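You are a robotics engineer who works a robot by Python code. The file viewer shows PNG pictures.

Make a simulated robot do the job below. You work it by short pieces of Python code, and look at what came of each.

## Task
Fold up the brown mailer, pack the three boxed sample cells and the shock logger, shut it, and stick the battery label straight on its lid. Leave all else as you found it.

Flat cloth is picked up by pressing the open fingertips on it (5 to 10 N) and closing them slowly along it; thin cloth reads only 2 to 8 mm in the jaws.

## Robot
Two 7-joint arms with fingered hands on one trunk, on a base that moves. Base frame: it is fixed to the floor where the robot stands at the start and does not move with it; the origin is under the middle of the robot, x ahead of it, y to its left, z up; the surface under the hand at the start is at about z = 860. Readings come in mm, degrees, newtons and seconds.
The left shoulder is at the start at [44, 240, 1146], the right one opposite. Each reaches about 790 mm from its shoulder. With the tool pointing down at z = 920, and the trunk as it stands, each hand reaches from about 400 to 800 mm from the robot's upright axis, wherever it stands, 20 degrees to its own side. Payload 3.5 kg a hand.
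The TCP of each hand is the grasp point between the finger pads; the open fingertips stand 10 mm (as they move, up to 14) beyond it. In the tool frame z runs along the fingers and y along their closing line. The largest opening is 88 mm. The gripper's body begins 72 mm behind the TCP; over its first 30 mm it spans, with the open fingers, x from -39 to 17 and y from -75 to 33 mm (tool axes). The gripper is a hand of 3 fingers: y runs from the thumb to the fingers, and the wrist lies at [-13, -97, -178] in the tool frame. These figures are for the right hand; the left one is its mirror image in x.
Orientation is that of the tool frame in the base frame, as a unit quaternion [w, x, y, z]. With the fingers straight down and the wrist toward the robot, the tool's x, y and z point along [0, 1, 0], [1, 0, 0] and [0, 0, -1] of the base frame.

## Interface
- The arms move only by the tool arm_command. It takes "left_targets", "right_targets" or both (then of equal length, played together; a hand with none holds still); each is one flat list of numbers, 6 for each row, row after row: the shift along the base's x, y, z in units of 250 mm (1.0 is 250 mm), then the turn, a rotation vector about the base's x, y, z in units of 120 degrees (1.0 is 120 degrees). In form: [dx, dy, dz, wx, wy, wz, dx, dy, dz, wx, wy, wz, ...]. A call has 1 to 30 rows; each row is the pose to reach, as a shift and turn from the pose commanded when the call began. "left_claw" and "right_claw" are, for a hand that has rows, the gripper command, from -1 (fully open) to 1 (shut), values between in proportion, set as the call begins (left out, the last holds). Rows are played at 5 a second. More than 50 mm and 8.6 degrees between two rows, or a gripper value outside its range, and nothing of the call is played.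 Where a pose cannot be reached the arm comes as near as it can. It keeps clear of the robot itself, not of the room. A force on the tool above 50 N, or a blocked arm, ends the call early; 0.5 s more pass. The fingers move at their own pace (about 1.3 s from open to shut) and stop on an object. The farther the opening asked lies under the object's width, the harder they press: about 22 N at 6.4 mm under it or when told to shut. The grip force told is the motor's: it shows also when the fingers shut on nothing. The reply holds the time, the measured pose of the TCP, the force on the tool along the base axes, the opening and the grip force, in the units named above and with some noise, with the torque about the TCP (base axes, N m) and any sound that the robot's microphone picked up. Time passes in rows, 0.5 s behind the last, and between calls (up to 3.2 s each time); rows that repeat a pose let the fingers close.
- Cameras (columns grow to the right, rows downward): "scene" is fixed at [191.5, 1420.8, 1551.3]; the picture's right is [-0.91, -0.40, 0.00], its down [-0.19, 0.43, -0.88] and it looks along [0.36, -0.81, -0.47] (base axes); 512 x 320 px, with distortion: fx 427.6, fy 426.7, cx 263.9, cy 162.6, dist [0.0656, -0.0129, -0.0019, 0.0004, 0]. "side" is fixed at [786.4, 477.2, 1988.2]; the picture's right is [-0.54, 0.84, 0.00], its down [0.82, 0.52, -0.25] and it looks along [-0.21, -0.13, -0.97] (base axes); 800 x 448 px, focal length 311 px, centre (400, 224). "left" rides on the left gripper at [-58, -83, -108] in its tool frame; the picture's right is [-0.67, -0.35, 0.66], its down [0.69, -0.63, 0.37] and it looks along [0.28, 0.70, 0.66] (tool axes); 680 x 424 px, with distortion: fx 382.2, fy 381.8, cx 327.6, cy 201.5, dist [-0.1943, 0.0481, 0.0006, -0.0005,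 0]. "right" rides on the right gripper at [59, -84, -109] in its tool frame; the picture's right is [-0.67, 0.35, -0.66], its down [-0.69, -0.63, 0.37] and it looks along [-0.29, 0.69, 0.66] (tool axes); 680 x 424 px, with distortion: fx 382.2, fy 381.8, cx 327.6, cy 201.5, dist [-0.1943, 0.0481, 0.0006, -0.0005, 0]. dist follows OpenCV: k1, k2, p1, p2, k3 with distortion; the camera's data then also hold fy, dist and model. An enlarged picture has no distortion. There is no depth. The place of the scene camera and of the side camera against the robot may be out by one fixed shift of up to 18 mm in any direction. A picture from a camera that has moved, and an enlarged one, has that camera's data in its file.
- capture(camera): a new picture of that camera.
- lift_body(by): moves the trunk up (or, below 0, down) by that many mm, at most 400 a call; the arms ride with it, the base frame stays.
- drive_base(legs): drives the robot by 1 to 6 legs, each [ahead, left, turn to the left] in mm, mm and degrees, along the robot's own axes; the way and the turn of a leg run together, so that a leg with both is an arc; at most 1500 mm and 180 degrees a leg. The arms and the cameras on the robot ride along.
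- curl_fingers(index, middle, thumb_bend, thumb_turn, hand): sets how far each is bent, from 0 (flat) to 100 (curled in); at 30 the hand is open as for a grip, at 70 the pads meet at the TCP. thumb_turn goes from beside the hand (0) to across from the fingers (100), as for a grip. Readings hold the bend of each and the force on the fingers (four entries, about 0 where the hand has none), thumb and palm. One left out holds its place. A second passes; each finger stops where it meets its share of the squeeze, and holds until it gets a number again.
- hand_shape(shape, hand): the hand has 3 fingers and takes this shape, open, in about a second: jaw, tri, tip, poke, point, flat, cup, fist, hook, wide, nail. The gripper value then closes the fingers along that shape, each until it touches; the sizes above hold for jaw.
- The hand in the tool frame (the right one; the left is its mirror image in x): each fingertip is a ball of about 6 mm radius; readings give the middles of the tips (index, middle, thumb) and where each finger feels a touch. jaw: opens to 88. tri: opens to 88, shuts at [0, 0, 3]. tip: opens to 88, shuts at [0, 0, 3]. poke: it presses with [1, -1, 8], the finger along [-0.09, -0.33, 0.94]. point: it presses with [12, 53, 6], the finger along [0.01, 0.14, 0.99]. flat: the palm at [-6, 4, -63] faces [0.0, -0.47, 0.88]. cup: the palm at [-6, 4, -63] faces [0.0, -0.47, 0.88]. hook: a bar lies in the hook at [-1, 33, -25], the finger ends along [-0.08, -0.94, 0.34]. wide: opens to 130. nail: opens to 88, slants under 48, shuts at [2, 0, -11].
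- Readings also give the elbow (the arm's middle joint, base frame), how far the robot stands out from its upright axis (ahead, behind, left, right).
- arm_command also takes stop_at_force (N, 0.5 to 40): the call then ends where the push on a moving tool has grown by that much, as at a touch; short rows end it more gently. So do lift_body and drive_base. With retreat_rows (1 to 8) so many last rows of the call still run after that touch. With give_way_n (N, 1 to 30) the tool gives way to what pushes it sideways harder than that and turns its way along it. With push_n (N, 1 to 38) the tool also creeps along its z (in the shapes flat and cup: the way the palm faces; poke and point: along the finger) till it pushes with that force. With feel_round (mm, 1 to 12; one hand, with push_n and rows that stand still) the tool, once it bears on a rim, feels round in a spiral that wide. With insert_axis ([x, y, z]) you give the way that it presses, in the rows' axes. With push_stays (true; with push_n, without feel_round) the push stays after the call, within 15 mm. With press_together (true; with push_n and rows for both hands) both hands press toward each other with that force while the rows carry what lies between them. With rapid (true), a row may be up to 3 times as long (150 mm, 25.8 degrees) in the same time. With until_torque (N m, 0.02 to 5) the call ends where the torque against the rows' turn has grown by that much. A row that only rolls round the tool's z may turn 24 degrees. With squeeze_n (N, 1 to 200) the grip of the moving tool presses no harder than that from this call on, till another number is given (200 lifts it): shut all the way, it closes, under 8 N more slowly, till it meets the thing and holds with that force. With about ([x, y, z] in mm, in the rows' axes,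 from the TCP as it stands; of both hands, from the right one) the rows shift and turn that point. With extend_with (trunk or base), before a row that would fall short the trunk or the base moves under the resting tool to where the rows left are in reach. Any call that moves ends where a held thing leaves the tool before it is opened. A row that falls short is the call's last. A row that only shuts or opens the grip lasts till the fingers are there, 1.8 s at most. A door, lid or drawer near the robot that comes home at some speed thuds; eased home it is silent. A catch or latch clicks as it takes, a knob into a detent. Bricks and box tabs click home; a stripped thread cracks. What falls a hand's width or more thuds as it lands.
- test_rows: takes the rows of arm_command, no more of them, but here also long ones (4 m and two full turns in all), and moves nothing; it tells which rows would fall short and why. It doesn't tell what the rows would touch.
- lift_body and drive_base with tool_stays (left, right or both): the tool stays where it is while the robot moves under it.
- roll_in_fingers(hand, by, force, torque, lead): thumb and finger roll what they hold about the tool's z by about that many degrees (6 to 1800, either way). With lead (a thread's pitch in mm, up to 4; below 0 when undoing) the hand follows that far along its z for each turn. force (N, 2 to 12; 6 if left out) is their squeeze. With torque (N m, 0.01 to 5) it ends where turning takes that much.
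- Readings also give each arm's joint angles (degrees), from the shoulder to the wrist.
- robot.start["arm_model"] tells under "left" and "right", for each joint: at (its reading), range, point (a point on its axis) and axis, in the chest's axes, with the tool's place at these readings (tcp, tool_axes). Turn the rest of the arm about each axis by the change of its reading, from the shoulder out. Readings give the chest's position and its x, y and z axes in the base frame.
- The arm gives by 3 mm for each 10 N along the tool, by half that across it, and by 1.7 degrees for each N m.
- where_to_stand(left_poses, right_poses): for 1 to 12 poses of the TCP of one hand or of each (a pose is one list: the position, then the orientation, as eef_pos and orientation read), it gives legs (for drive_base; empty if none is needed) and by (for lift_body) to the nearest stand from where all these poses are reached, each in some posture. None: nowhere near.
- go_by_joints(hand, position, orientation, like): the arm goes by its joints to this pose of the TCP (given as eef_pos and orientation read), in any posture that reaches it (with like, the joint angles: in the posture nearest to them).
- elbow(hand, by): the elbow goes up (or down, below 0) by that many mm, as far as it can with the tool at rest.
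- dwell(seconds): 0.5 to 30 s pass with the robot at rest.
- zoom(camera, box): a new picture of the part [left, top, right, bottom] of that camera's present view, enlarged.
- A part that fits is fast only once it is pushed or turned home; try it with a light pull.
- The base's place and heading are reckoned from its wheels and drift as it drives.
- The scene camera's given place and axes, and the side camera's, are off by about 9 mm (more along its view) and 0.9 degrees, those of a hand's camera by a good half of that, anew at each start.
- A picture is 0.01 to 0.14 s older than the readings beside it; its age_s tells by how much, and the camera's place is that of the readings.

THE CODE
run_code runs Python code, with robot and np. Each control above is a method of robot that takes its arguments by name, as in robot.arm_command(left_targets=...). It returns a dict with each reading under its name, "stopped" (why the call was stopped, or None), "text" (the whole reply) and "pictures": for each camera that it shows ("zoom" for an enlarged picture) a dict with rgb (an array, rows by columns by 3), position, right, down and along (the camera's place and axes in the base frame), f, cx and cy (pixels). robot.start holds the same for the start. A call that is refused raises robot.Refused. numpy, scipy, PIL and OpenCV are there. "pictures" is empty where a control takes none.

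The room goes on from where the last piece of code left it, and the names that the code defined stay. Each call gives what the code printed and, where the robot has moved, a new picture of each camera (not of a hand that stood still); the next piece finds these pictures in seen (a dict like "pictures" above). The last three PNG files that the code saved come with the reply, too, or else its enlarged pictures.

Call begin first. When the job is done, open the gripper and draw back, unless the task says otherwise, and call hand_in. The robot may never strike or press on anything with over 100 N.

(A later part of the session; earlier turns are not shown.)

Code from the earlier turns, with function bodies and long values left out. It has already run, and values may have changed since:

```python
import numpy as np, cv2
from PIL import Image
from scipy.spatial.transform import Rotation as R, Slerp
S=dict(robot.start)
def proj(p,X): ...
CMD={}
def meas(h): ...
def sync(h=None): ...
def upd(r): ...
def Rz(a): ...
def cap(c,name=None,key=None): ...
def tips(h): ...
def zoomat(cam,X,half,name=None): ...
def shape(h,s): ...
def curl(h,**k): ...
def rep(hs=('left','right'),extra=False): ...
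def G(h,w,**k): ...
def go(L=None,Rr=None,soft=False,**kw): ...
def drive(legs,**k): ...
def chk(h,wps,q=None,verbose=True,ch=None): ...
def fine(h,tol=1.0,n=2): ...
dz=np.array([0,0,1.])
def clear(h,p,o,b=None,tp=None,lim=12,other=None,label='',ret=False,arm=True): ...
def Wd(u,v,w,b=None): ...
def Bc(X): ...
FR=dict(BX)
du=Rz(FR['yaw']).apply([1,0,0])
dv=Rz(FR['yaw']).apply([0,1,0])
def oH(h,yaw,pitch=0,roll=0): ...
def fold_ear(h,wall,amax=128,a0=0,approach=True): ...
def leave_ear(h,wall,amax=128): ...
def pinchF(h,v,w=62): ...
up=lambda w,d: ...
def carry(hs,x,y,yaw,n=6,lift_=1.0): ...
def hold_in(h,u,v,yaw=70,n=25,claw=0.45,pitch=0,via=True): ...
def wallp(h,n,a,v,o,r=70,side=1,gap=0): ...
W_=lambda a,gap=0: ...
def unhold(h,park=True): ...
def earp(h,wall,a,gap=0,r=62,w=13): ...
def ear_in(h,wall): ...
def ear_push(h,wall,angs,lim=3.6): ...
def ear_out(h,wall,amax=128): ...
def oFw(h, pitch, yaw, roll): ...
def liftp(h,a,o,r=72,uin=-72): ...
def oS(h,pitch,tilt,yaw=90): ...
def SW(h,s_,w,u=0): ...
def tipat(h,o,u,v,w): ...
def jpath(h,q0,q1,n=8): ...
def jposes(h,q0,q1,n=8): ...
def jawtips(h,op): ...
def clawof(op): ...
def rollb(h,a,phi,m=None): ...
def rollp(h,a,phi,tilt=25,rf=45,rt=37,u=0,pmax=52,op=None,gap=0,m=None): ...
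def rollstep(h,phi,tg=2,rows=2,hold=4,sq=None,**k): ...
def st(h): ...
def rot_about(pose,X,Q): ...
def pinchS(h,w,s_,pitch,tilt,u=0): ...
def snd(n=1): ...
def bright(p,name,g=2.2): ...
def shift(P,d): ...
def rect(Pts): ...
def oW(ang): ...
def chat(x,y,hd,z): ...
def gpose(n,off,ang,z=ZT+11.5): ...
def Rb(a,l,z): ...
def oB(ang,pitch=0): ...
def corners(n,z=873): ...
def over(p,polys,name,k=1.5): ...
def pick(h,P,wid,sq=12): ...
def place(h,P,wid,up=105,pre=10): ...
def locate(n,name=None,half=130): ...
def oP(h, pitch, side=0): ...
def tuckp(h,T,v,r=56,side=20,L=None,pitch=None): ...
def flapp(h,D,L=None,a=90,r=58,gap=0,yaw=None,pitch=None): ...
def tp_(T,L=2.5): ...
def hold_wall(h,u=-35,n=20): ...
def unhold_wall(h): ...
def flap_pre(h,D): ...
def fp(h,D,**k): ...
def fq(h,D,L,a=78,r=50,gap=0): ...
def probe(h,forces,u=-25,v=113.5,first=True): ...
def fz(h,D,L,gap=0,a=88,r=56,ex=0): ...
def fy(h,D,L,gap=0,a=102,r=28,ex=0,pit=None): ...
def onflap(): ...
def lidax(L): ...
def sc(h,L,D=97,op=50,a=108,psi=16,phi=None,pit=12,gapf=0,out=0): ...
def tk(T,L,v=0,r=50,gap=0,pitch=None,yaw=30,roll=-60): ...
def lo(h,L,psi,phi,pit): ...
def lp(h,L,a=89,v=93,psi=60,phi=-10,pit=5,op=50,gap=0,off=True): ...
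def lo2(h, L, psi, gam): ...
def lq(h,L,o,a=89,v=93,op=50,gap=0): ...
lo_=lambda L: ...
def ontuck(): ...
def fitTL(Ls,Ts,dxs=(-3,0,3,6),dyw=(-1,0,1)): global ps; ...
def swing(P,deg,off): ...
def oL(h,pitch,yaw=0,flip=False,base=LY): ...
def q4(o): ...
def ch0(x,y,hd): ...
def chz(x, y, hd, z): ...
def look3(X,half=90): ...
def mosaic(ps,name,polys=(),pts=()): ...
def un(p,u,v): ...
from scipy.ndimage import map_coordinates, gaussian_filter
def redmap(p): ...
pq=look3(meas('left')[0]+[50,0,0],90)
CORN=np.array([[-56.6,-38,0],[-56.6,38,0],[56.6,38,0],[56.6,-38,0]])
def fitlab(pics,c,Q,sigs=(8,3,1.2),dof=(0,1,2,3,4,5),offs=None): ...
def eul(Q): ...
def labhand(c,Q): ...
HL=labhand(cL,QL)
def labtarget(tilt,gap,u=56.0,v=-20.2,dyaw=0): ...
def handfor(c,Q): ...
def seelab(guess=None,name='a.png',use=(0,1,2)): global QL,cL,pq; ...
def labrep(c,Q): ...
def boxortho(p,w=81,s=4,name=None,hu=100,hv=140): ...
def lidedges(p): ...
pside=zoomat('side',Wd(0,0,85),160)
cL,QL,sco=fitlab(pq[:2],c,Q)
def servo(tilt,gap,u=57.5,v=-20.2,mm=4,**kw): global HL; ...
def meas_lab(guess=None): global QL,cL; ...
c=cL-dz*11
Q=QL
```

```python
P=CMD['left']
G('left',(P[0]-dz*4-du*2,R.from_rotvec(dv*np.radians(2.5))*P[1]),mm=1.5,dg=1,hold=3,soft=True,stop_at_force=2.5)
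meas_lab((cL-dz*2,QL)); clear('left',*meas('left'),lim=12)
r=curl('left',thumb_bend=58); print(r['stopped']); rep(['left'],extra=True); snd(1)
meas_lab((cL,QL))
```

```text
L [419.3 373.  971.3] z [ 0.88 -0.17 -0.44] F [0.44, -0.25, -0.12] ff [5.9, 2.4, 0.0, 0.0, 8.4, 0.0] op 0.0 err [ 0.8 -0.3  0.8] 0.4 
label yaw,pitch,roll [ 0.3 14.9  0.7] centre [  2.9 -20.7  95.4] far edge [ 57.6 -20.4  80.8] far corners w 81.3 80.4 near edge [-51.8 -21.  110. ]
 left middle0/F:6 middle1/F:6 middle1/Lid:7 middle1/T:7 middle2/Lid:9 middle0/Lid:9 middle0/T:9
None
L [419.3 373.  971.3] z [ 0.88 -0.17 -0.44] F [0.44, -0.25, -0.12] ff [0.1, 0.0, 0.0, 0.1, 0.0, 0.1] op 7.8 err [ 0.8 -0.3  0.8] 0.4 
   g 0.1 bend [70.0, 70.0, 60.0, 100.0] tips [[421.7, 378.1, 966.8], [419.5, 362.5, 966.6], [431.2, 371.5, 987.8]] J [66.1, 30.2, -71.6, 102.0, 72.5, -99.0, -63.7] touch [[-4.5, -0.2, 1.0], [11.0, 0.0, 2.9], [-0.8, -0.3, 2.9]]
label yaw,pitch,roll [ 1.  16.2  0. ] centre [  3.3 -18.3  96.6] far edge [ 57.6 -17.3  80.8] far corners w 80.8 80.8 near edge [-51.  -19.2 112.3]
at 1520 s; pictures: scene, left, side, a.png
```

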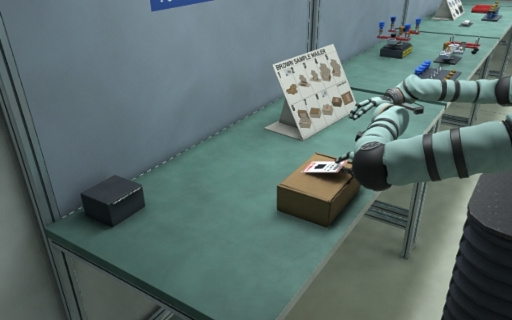

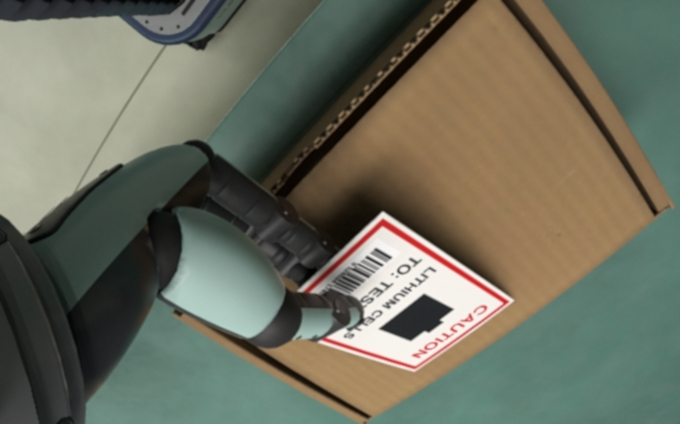

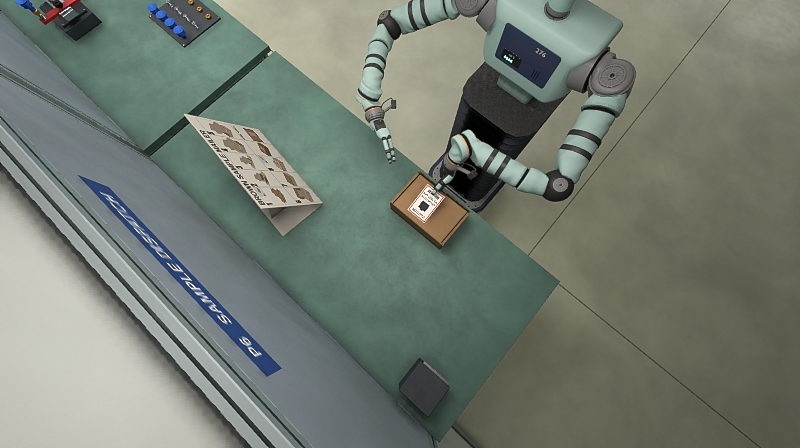

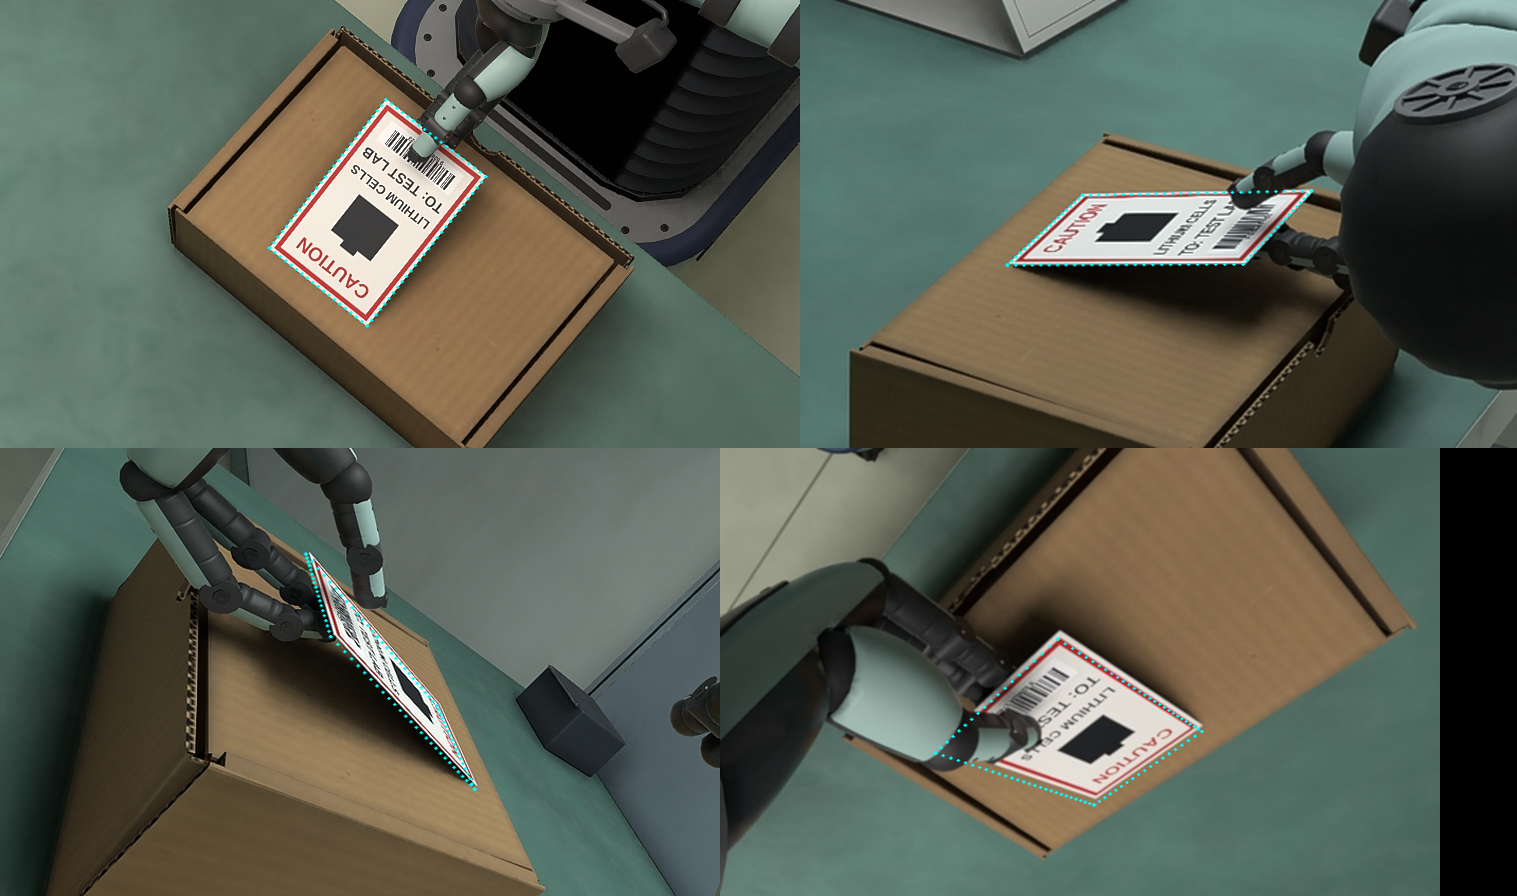

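```python
P=CMD['left']; p0_=meas('left')[0]
G('left',shift(P,-du*4+dv*1.5),mm=1.5,hold=3,soft=True); print(Bc(meas('left')[0])-Bc(p0_))
meas_lab((cL,QL))
```

```text
L [416.2 375.4 972.7] z [ 0.88 -0.17 -0.44] F [0.05, 0.09, 0.04] ff [0.0, 0.0, 0.0, 0.0, 0.0, 0.0] op 10.2 err [1.4 0.  2.2] 0.4 
[-3.5  1.9  1.4]
label yaw,pitch,roll [ 0.7 16.2  0.2] centre [  2.9 -18.   96.6] far edge [ 57.3 -17.4  80.8] far corners w 80.9 80.6 near edge [-51.4 -18.7 112.4]
at 1522 s; pictures: scene, side, a.png
```

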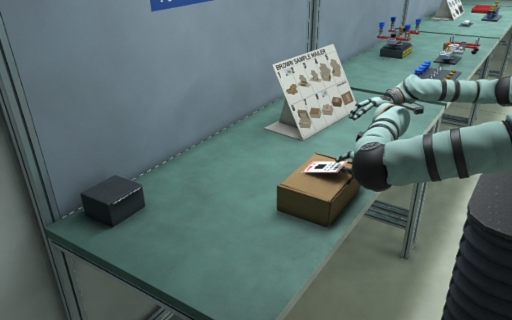

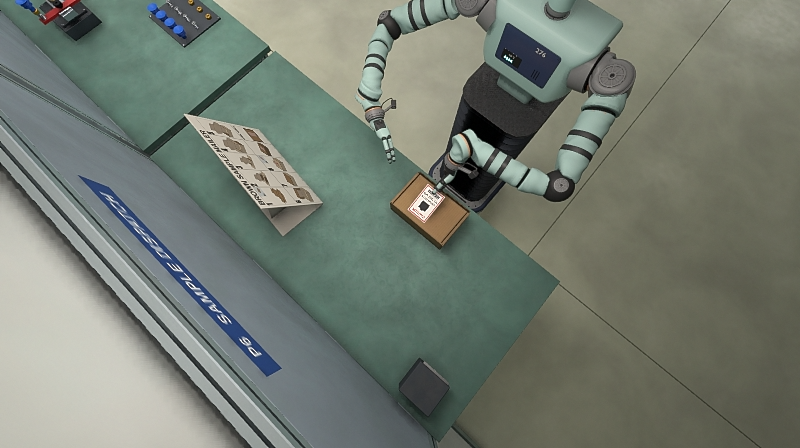

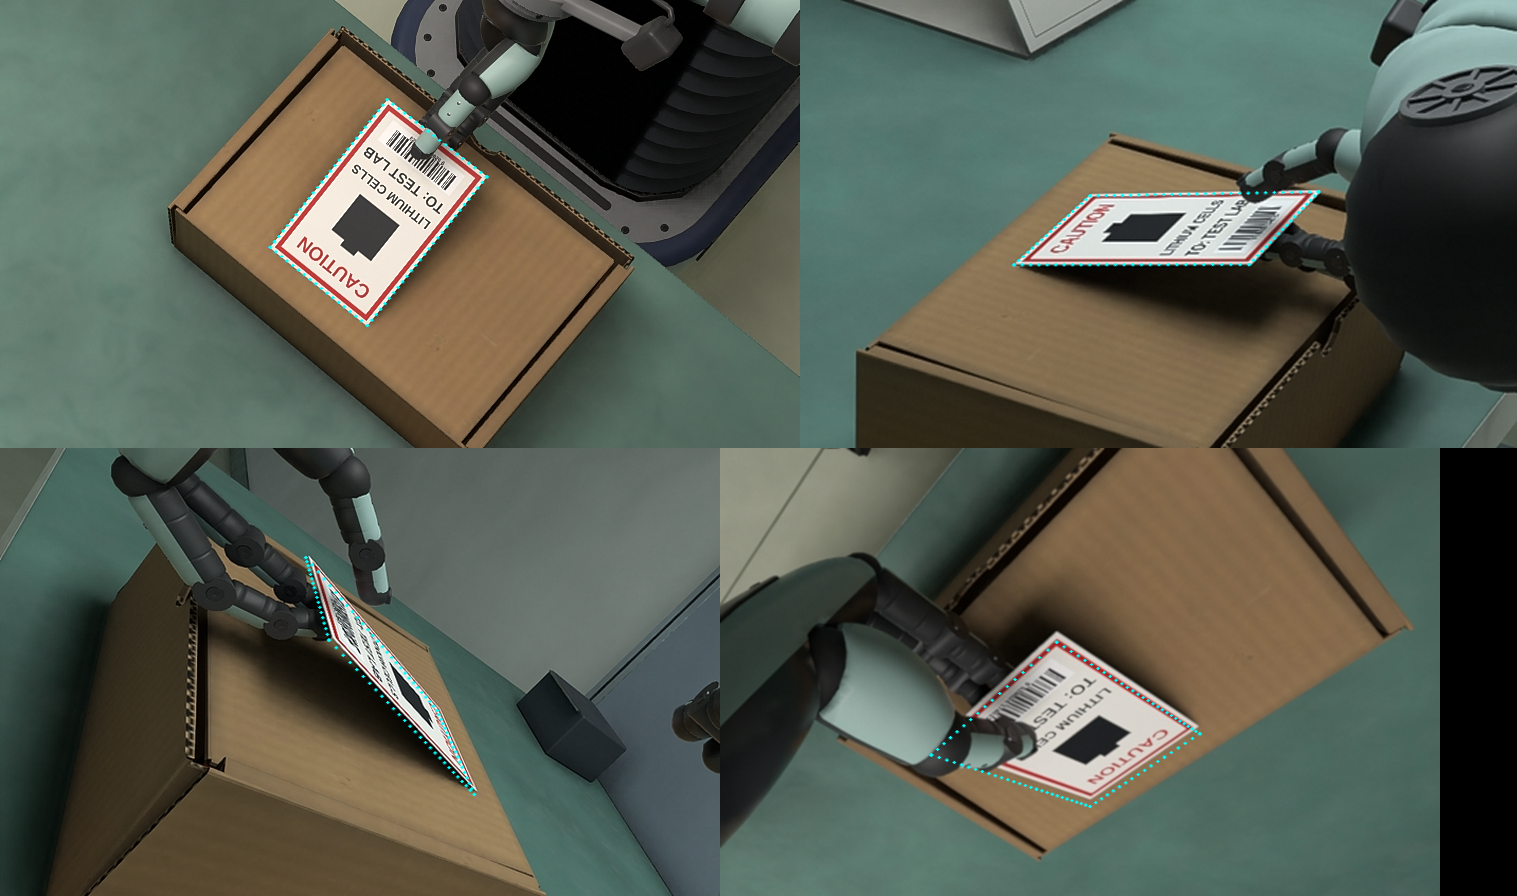

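```python
P=CMD['left']
G('left',shift(P,-dz*3-du*1),mm=1.5,hold=1,soft=True,quiet=True)
G('left',[shift(P,-dz*3-du*45)],mm=15,hold=3,soft=True); snd(1)
meas_lab(labtarget(0,0,u=57.5,v=-18))
pside=zoomat('side',Wd(0,0,85),160); lidedges(pside); boxortho(pside,name='b.png');
```

```text
L [370.1 385.9 968. ] z [ 0.88 -0.17 -0.44] F [-0.12, 0.22, -0.16] ff [0.0, 0.0, 0.0, 0.0, 0.0, 0.0] op 10.2 err [-0.3  3.5  0.5] 0.5 
label yaw,pitch,roll [ 0.7 -1.7  0.3] centre [  1.3 -18.1  79.3] far edge [ 57.8 -17.4  81. ] far corners w 81.3 80.8 near edge [-55.3 -18.8  77.6]
{'L': (np.float64(-0.06), np.float64(109.1)), 'R': (np.float64(-0.97), np.float64(-108.7)), 'B': (np.float64(-0.01), np.float64(77.4)), 'F': (np.float64(-0.04), np.float64(-72.2))}
at 1524 s; pictures: scene, left, side, a.png, b.png
```

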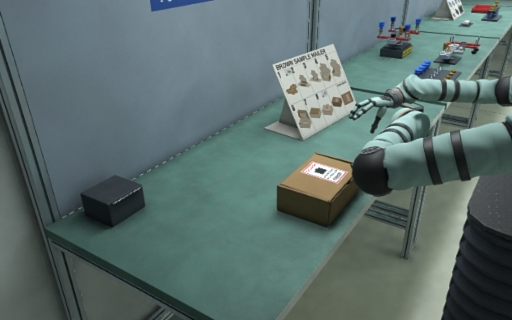

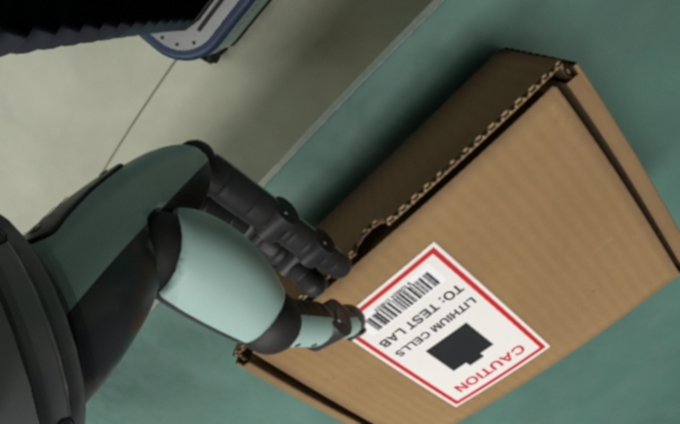

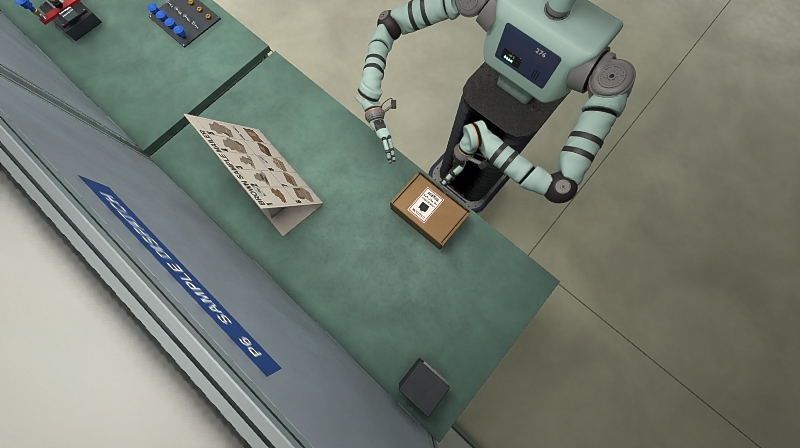

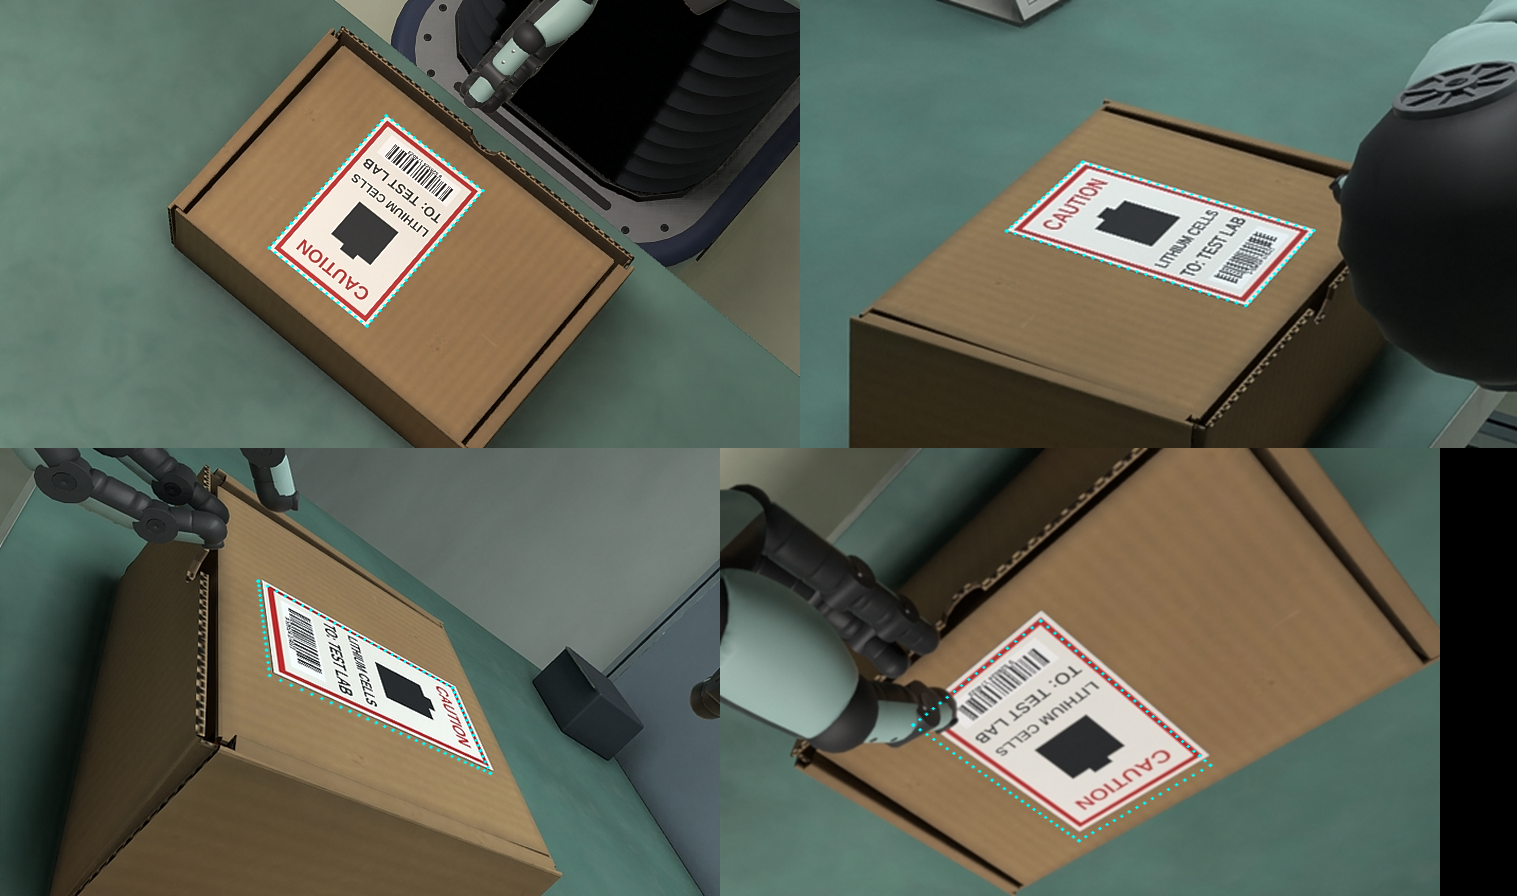

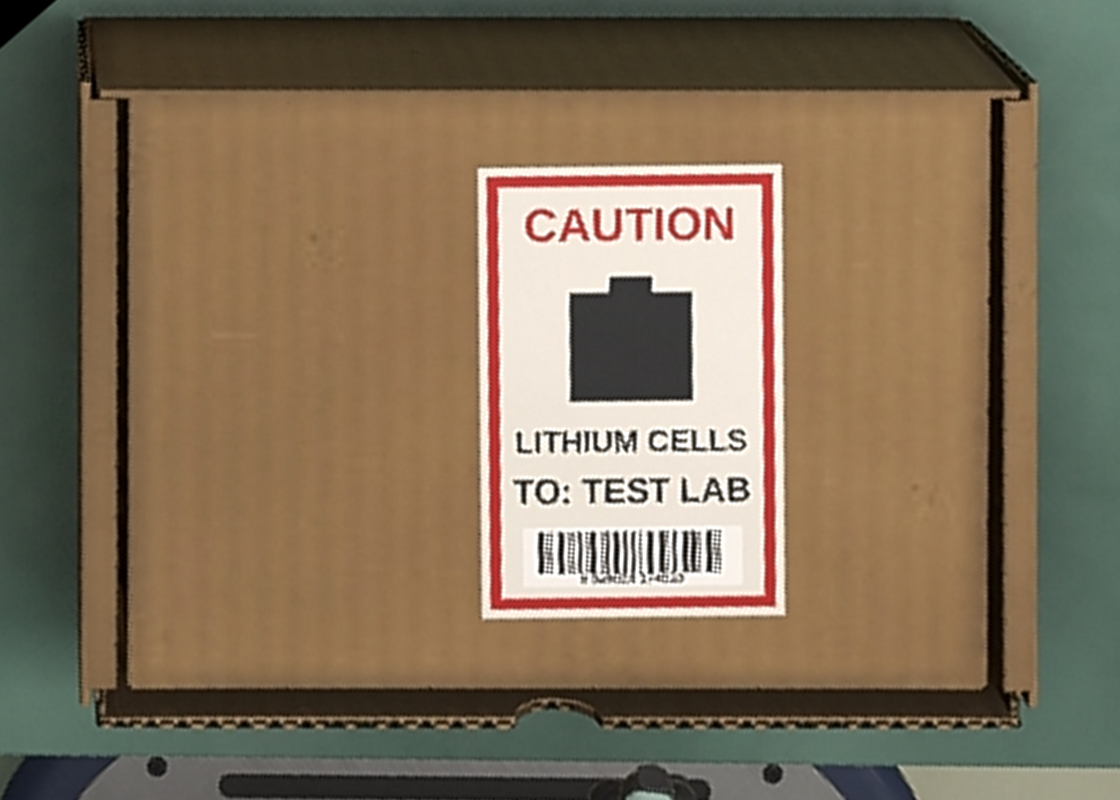

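```python
P=CMD['left']
WL=[shift(P,-du*15+dz*40),(Wd(-20,280,220),oL('left',20,flip=True,base=-9))]
chk('left',WL); G('left',WL,mm=30,dg=6,hold=1)
oPr=oH('right',25,0,0)
def pp_(u,v,gap): return (Wd(u,v,79.3+u*0.03+gap+9.5),oPr)
WR=[(Wd(-10,-120,170),oH('right',40,15,0)),pp_(1,-18,25)]
chk('right',WR+[pp_(1,-18,0),pp_(48,10,0),pp_(48,-46,0),pp_(-46,-46,0),pp_(-46,10,0)])
G('right',WR,mm=25,dg=6,rc=1,squeeze_n=15,hold=3,soft=True); fine('right'); rep(['right'],extra=True)
pq=[zoomat('side',Wd(0,0,95),135),zoomat('scene',Wd(0,-20,95),100)]; mosaic(pq,'a.png',[],tips('right'))
```

```text
chk left ok (19, 1, [64.0, 61.0, -65.0, 125.0, 79.0, -96.0, -71.0]) end [  55.   81.  -54.  117.   83.  -76. -103.] elbow [ 177.  895. 1262.]
L [ 490.5  663.1 1084.6] z [ 0.93 -0.15 -0.34] F [0.3, 0.3, -0.2] ff [0.1, 0.0, 0.0, 0.1, 0.0, 0.0] op 10.2 err [0.7 0.  0.6] 0.1 
chk right ok (35, 3, [72.0, 12.0, -63.0, 57.0, 63.0, -65.0, 54.0]) end [ 65.  20. -66.  87.  58. -81.  77.] elbow [ 188.  113. 1132.]
R [464.4 369.5 978.1] z [ 0. -0. -1.] F [-0.01, 0.21, -0.03] ff [0.0, 0.1, 0.0, 0.1, 0.0, 0.0] op 4.7 err [-0.   4.1  0.3] 0.2 
R [465.3 365.5 975.4] z [ 0. -0. -1.] F [-0.34, -0.07, 0.36] ff [0.0, 0.1, 0.1, 0.0, 0.0, 0.0] op 0.3 err [ 0.9  0.1 -2.4] 0.2 
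R [465.3 365.5 975.4] z [ 0. -0. -1.] F [-0.34, -0.07, 0.36] ff [0.0, 0.1, 0.1, 0.0, 0.0, 0.0] op 0.3 err [ 0.9  0.1 -2.4] 0.2 
   g 15.1 bend [71.0, 71.0, 70.0, 100.0] tips [[463.0, 370.6, 973.7], [469.5, 357.3, 972.3], [462.3, 363.4, 973.4]] J [67.7, 23.2, -61.9, 81.6, 63.5, -77.8, 67.9] touch None
at 1534 s; pictures: scene, right, left, side, a.png
```

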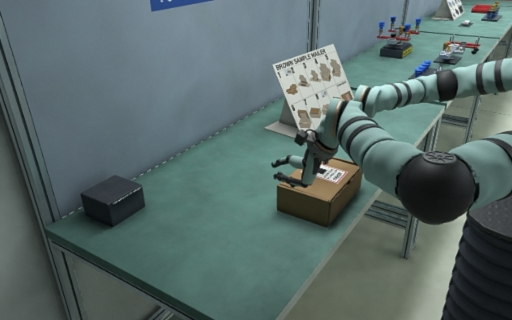

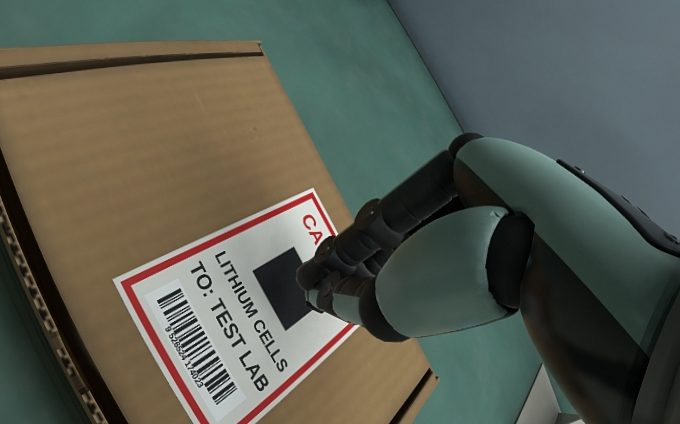

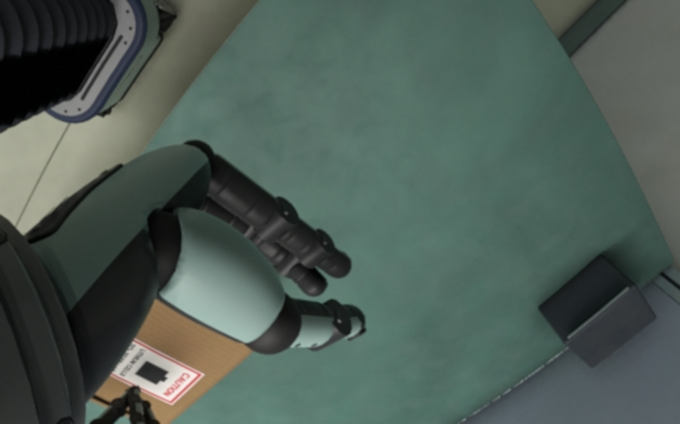

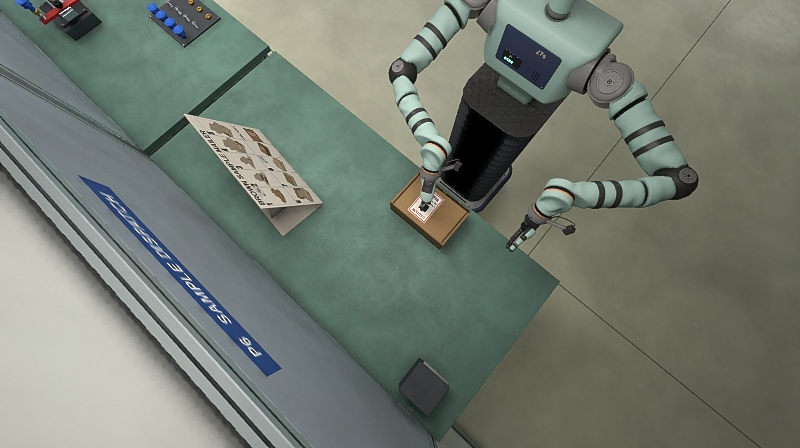

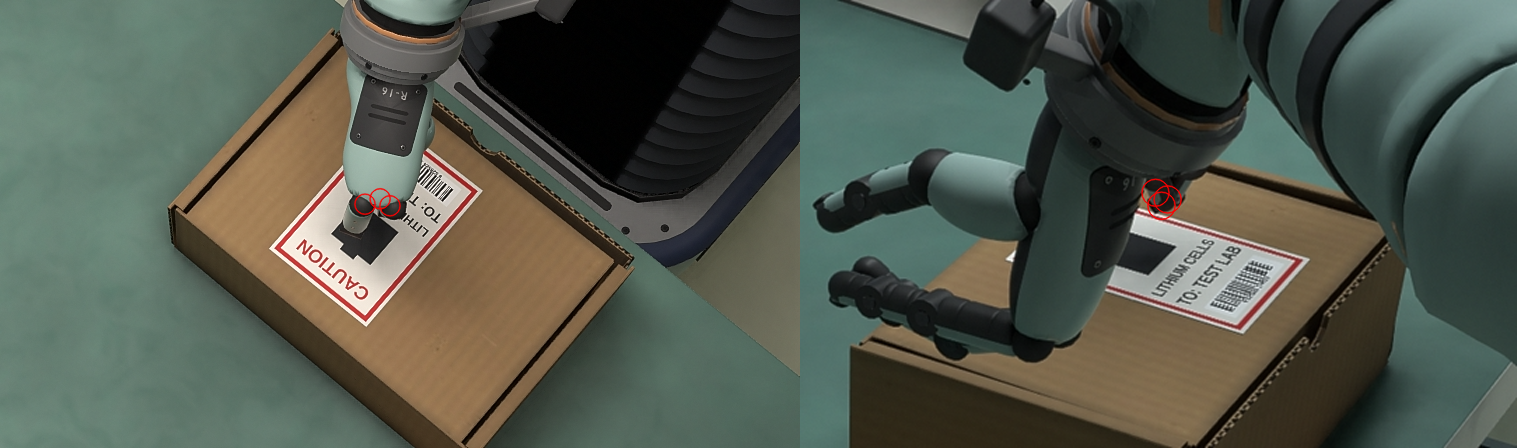

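```python
def dab(u,v,n=10,rows=9):
    G('right',pp_(u,v,9),mm=14,hold=1,quiet=True,soft=True)
    r=G('right',pp_(u,v,-5),mm=3,stop_at_force=2,quiet=True,soft=True); z0=Bc(meas('right')[0])
    r=G('right',(None,None),hold=rows,push_n=n,insert_axis=[0.,0.,-1.],quiet=True,soft=True)
    print((u,v),'touch',z0,'pressed',Bc(meas('right')[0]),'F',S['right_contact_force'],'ff',S['right_finger forces'],r['stopped'],[l for l in r['text'].split('\n') if 'sound' in l.lower() or 'heard' in l.lower()])
    sync('right'); G('right',(CMD['right'][0]+dz*12,oPr),mm=5,hold=1,quiet=True,soft=True)
dab(1,-18)
G('right',pp_(-20,-130,60),mm=30,hold=1,quiet=True)
pside=zoomat('side',Wd(0,0,85),160); lidedges(pside); boxortho(pside,name='b.png')
psc=zoomat('scene',Wd(0,-20,85),130); c,Q,sco=fitlab([pside,psc],cL,QL,sigs=(3,1.2)); labrep(c,Q)
```

```text
(1, -18) touch [  2.5 -17.6  87.7] pressed [  3.1 -17.6  86.7] F [1.6, -1.7, 10.7] ff [0.1, 19.2, 0.0, 0.0, 0.0, 0.1] None []
{'L': (np.float64(-0.05), np.float64(109.1)), 'R': (np.float64(-0.98), np.float64(-108.7)), 'B': (np.float64(0.0), np.float64(77.4)), 'F': (np.float64(-0.05), np.float64(-72.2))}
label yaw,pitch,roll [ 0.7 -2.   0.5] centre [  1.4 -18.2  79.2] far edge [ 58.  -17.5  81.2] far corners w 81.5 80.8 near edge [-55.1 -18.9  77.2]
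at 1541 s; pictures: scene, right, side, b.png
```

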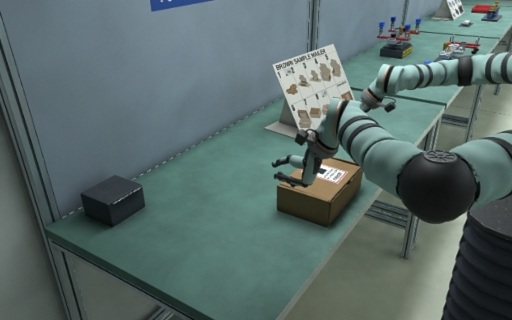

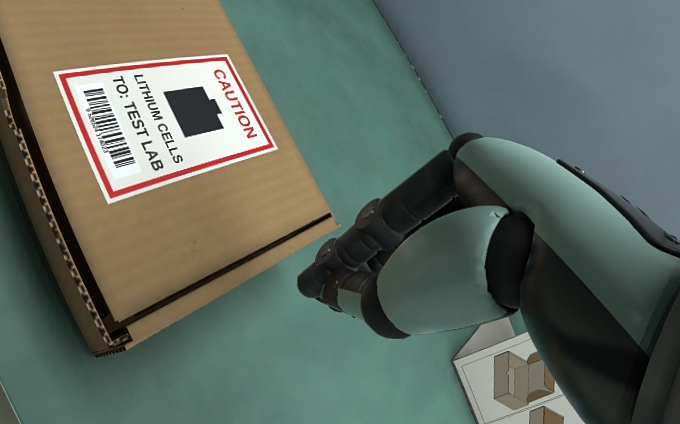

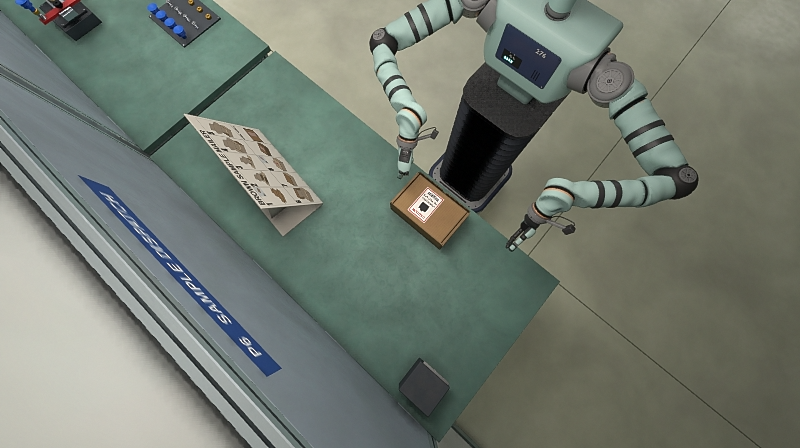

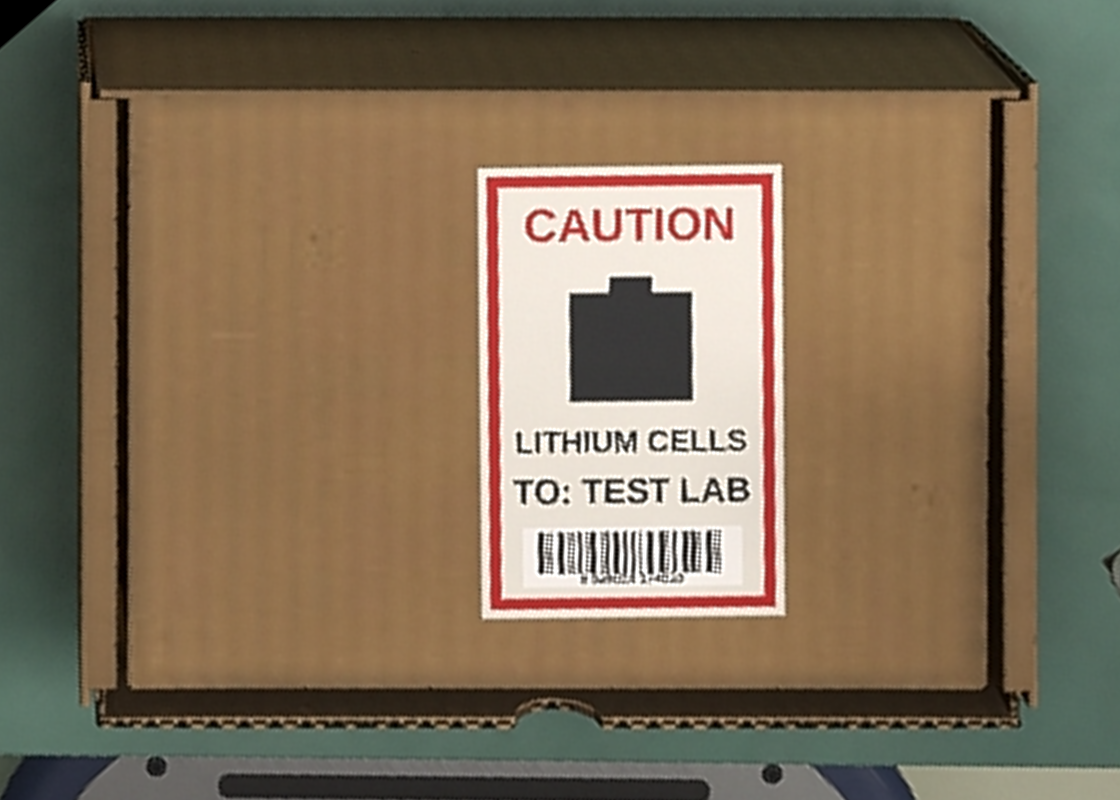

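```python
G('right',pp_(0,-40,20),mm=30,quiet=True)
for i,u in enumerate((46,16,-14,-44)):
    for v in ((-45,-18,9) if i%2==0 else (9,-18,-45)):
        dab(u-5,v+7,n=8,rows=6)
G('right',pp_(-20,-130,60),mm=30,hold=1,quiet=True)
pside=zoomat('side',Wd(0,0,85),160); lidedges(pside); boxortho(pside,name='b.png')
psc=zoomat('scene',Wd(0,-20,85),130); c,Q,sco=fitlab([pside,psc],cL,QL,sigs=(3,1.2)); labrep(c,Q)
```

```text
(41, -38) touch [ 41.4 -36.7  88.3] pressed [ 41.  -38.   87.6] F [1.6, -0.2, 7.3] ff [0.0, 18.1, 0.1, 0.0, 0.0, 0.1] None []
(41, -11) touch [ 42.  -11.4  88.8] pressed [ 42.9 -12.1  88. ] F [1.9, 0.3, 7.0] ff [0.0, 17.3, 0.1, 0.0, 0.0, 0.0] None []
(41, 16) touch [40.  17.6 89.3] pressed [41.7 17.6 87.9] F [0.8, 1.2, 7.4] ff [0.0, 0.1, 0.0, 0.1, 0.0, 0.0] None []
(11, 16) touch [ 9.5 16.6 88.6] pressed [10.1 17.6 87.1] F [1.9, -0.8, 7.7] ff [0.0, 0.0, 0.0, 0.0, 0.0, 0.1] None []
(11, -11) touch [ 10.2 -12.4  89. ] pressed [ 12.  -11.8  86.2] F [2.3, -0.6, 9.7] ff [0.0, 0.0, 0.0, 0.1, 0.0, 0.0] None []
(11, -38) touch [  8.5 -37.4  87.7] pressed [  9.8 -36.4  88.6] F [0.9, -0.9, 7.8] ff [0.0, 0.0, 0.1, 0.0, 0.1, 0.0] None []
(-19, -38) touch [-20.4 -38.6  86.6] pressed [-19.6 -38.1  85.6] F [0.9, 0.0, 7.7] ff [0.0, 0.1, 0.0, 0.0, 0.1, 0.1] None []
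(-19, -11) touch [-19.2 -11.2  86.7] pressed [-19.2 -10.6  87. ] F [1.2, -1.2, 7.6] ff [0.0, 0.0, 0.0, 0.0, 0.0, 0.0] None []
(-19, 16) touch [-18.6  15.5  87.1] pressed [-19.2  16.3  86.4] F [1.3, 0.0, 7.8] ff [0.0, 0.0, 0.0, 0.0, 0.0, 0.1] None []
(-49, 16) touch [-47.6  15.1  85.7] pressed [-47.1  14.7  85.2] F [0.7, -0.1, 8.1] ff [0.1, 0.1, 0.1, 0.0, 0.1, 0.1] None []
(-49, -11) touch [-50.   -9.4  86.3] pressed [-49.6 -10.1  86.2] F [1.6, 0.2, 8.0] ff [0.0, 0.1, 0.0, 0.1, 0.0, 0.1] None []
(-49, -38) touch [-49.2 -38.3  85.9] pressed [-49.  -38.4  85.5] F [1.2, -0.9, 8.2] ff [0.0, 0.2, 0.1, 0.0, 0.1, 0.0] None []
{'L': (np.float64(-0.06), np.float64(109.1)), 'R': (np.float64(-0.99), np.float64(-108.8)), 'B': (np.float64(-0.06), np.float64(77.3)), 'F': (np.float64(-0.07), np.float64(-72.3))}
label yaw,pitch,roll [ 0.7 -1.9  0.5] centre [  1.3 -18.2  79.2] far edge [ 57.9 -17.5  81.1] far corners w 81.4 80.7 near edge [-55.2 -18.9  77.3]
at 1604 s; pictures: scene, side, b.png
```

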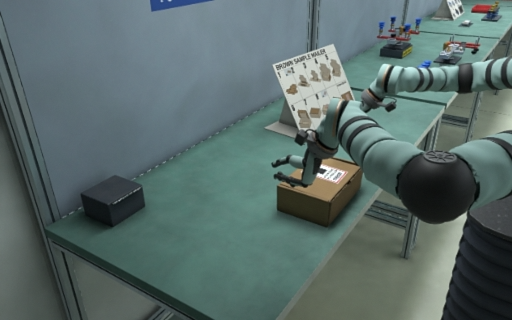

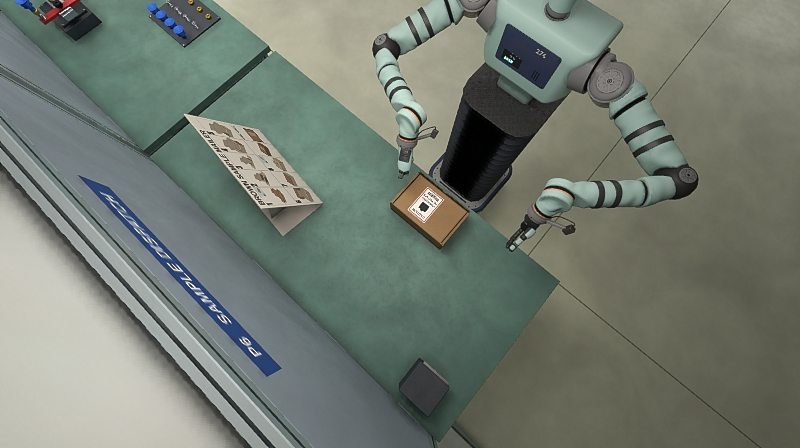

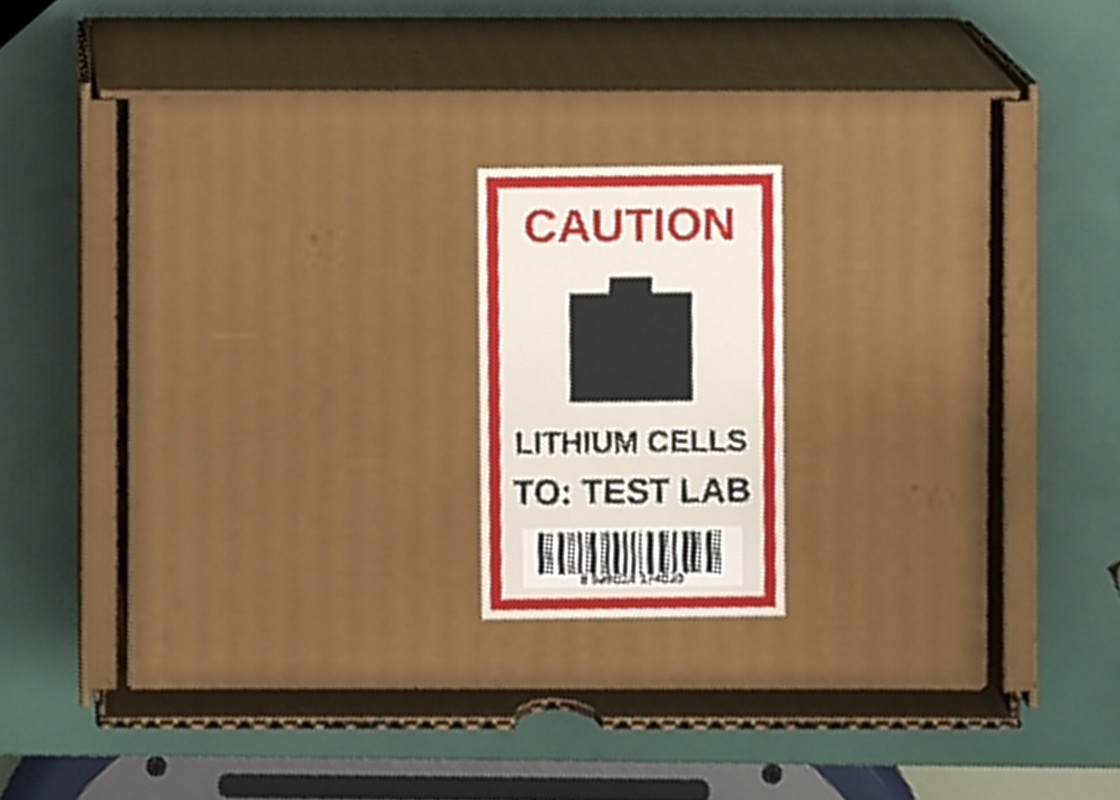

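```python
G('right',pp_(-4,-6,15),mm=30,hold=1,quiet=True)
G('right',pp_(-4,-6,-5),mm=3,stop_at_force=2,quiet=True,soft=True)
G('right',(None,None),hold=5,push_n=3.5,insert_axis=[0.,0.,-1.],soft=True)
a0=Bc(meas('right')[0])
G('right',shift(CMD['right'],-dv*10),mm=1.5,hold=1,push_n=3.5,insert_axis=[0.,0.,-1.],soft=True); print(Bc(meas('right')[0])-a0)
sync('right'); G('right',(CMD['right'][0]+dz*15,oPr),mm=5,quiet=True,soft=True)
G('right',pp_(-20,-130,60),mm=30,hold=1,quiet=True)
pside=zoomat('side',Wd(0,0,85),160); lidedges(pside)
psc=zoomat('scene',Wd(0,-20,85),130); c,Q,sco=fitlab([pside,psc],cL,QL,sigs=(3,1.2)); labrep(c,Q)
```

```text
R [460.6 377.2 951.4] z [-0.01 -0.   -1.  ] F [0.9, 0.06, 3.64] ff [0.0, 0.0, 0.0, 0.1, 0.0, 0.0] op 0.3 err [0. 0. 0.] 0.0 
R [460.3 368.3 952.1] z [-0.01 -0.   -1.  ] F [0.5, 1.7, 5.0] ff [0.1, 0.0, 0.0, 0.1, 0.0, 0.0] op 0.3 err [0. 0. 0.] 0.0 
[ 1.1 -8.9  0.7]
{'L': (np.float64(-0.07), np.float64(109.1)), 'R': (np.float64(-1.12), np.float64(-108.8)), 'B': (np.float64(-0.06), np.float64(77.3)), 'F': (np.float64(-0.07), np.float64(-72.3))}
label yaw,pitch,roll [ 0.7 -1.8  0.6] centre [  1.3 -18.2  79.1] far edge [ 57.9 -17.5  80.9] far corners w 81.3 80.6 near edge [-55.2 -18.9  77.3]
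at 1613 s; pictures: scene, side, 1951_zoom.png, 1953_zoom.png
```

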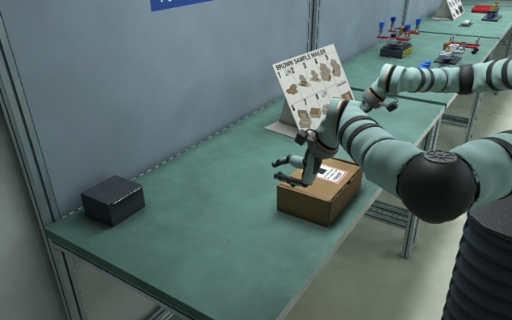

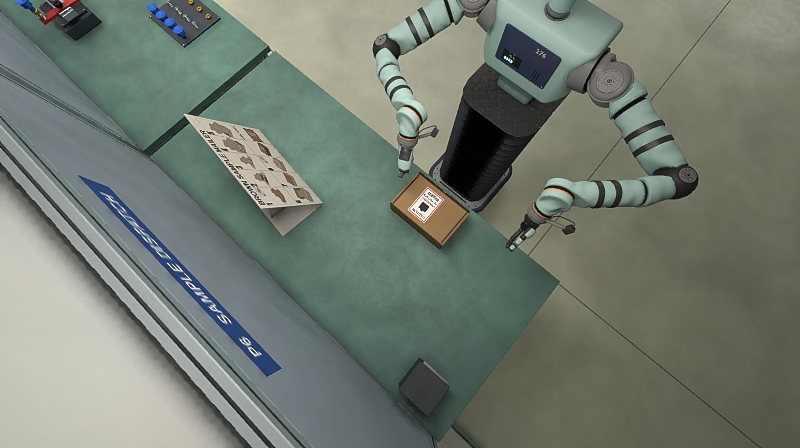

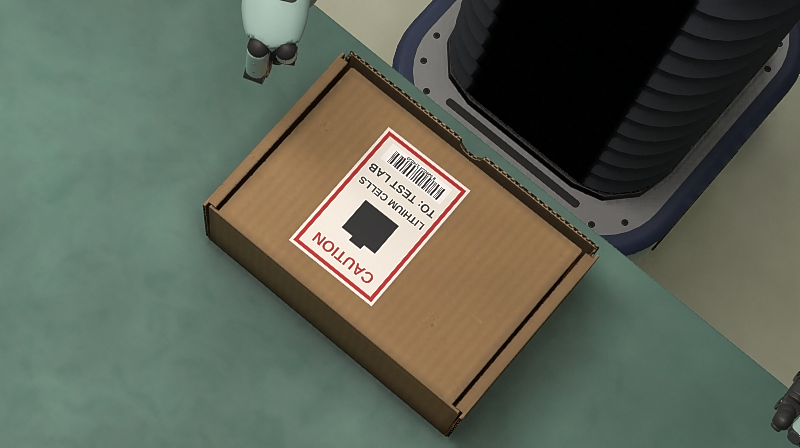

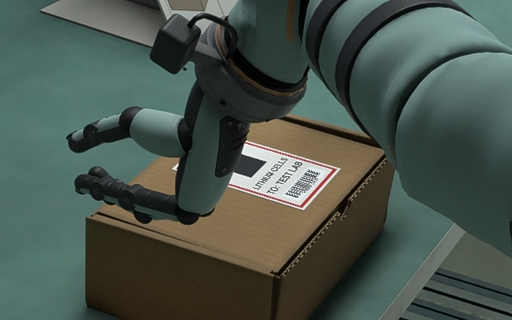

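```python
G('right',(CMD['right'][0]+dz*90-dv*50-du*30,oH('right',15,20,0)),mm=30,dg=6,quiet=True)
shape('left','jaw'); sync('left')
go(L=(CMD['left'][0]+dz*30,None),Rr=(None,None),lc=-1,rc=-1,hold=7,squeeze_n=200,soft=True)
drive([[-260.,0.,0.]])
upd(robot.dwell(seconds=20))
pside=zoomat('side',Wd(0,0,85),160); lidedges(pside)
psc=zoomat('scene',Wd(0,-10,50),130); c,Q,sco=fitlab([pside,psc],cL,QL,sigs=(3,1.2)); labrep(c,Q)
mosaic([pside,psc],'a.png')
s0=robot.start['pictures']; 
Image.fromarray(np.hstack([np.asarray(s0['side']['rgb']),np.asarray(cap('side')['rgb'])]).astype(np.uint8)).save('b.png')
Image.fromarray(cv2.resize(np.hstack([np.asarray(s0['scene']['rgb']),np.asarray(cap('scene')['rgb'])]).astype(np.uint8),None,fx=1.5,fy=1.5)).save('c.png')
rep()
```

```text
L [ 488.8  663.3 1115.6] z [ 0.93 -0.15 -0.34] F [0.02, 0.1, 0.01] ff [0.0, 0.0, 0.0, 0.0, 0.1, 0.0] op 82.0 err [-2.2 -0.1  0.9] 0.0 
R [ 388.4  213.2 1101. ] z [ 0.34  0.04 -0.94] F [0.05, 0.2, 0.06] ff [0.0, 0.1, 0.1, 0.1, 0.0, 0.0] op 81.4 err [-0.6 -0.  -1.2] 0.4 
base [-327.2, 469.2, -9.1] None
{'L': (np.float64(-0.09), np.float64(109.1)), 'R': (np.float64(-0.94), np.float64(-108.8)), 'B': (np.float64(-0.08), np.float64(77.3)), 'F': (np.float64(-0.07), np.float64(-72.3))}
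label yaw,pitch,roll [ 0.7 -1.8  0.5] centre [  1.3 -18.2  79.1] far edge [ 57.9 -17.5  80.8] far corners w 81.2 80.5 near edge [-55.2 -18.9  77.2]
L [ 237.5  709.1 1115. ] z [ 0.93 -0.14 -0.34] F [-0.3, -0.5, 0.6] ff [0.0, 0.1, 0.0, 0.0, 0.1, 0.0] op 82.0 err [ 2.1 -1.2 -1.4] 0.1 
R [ 136.5  257.8 1100.1] z [ 0.34  0.04 -0.94] F [-0.6, 1.6, -0.4] ff [0.0, 0.1, 0.0, 0.0, 0.0, 0.0] op 81.3 err [ 2.3  0.3 -1. ] 0.0
at 1642 s; pictures: scene, right, left, side, a.png, b.png, c.png
```

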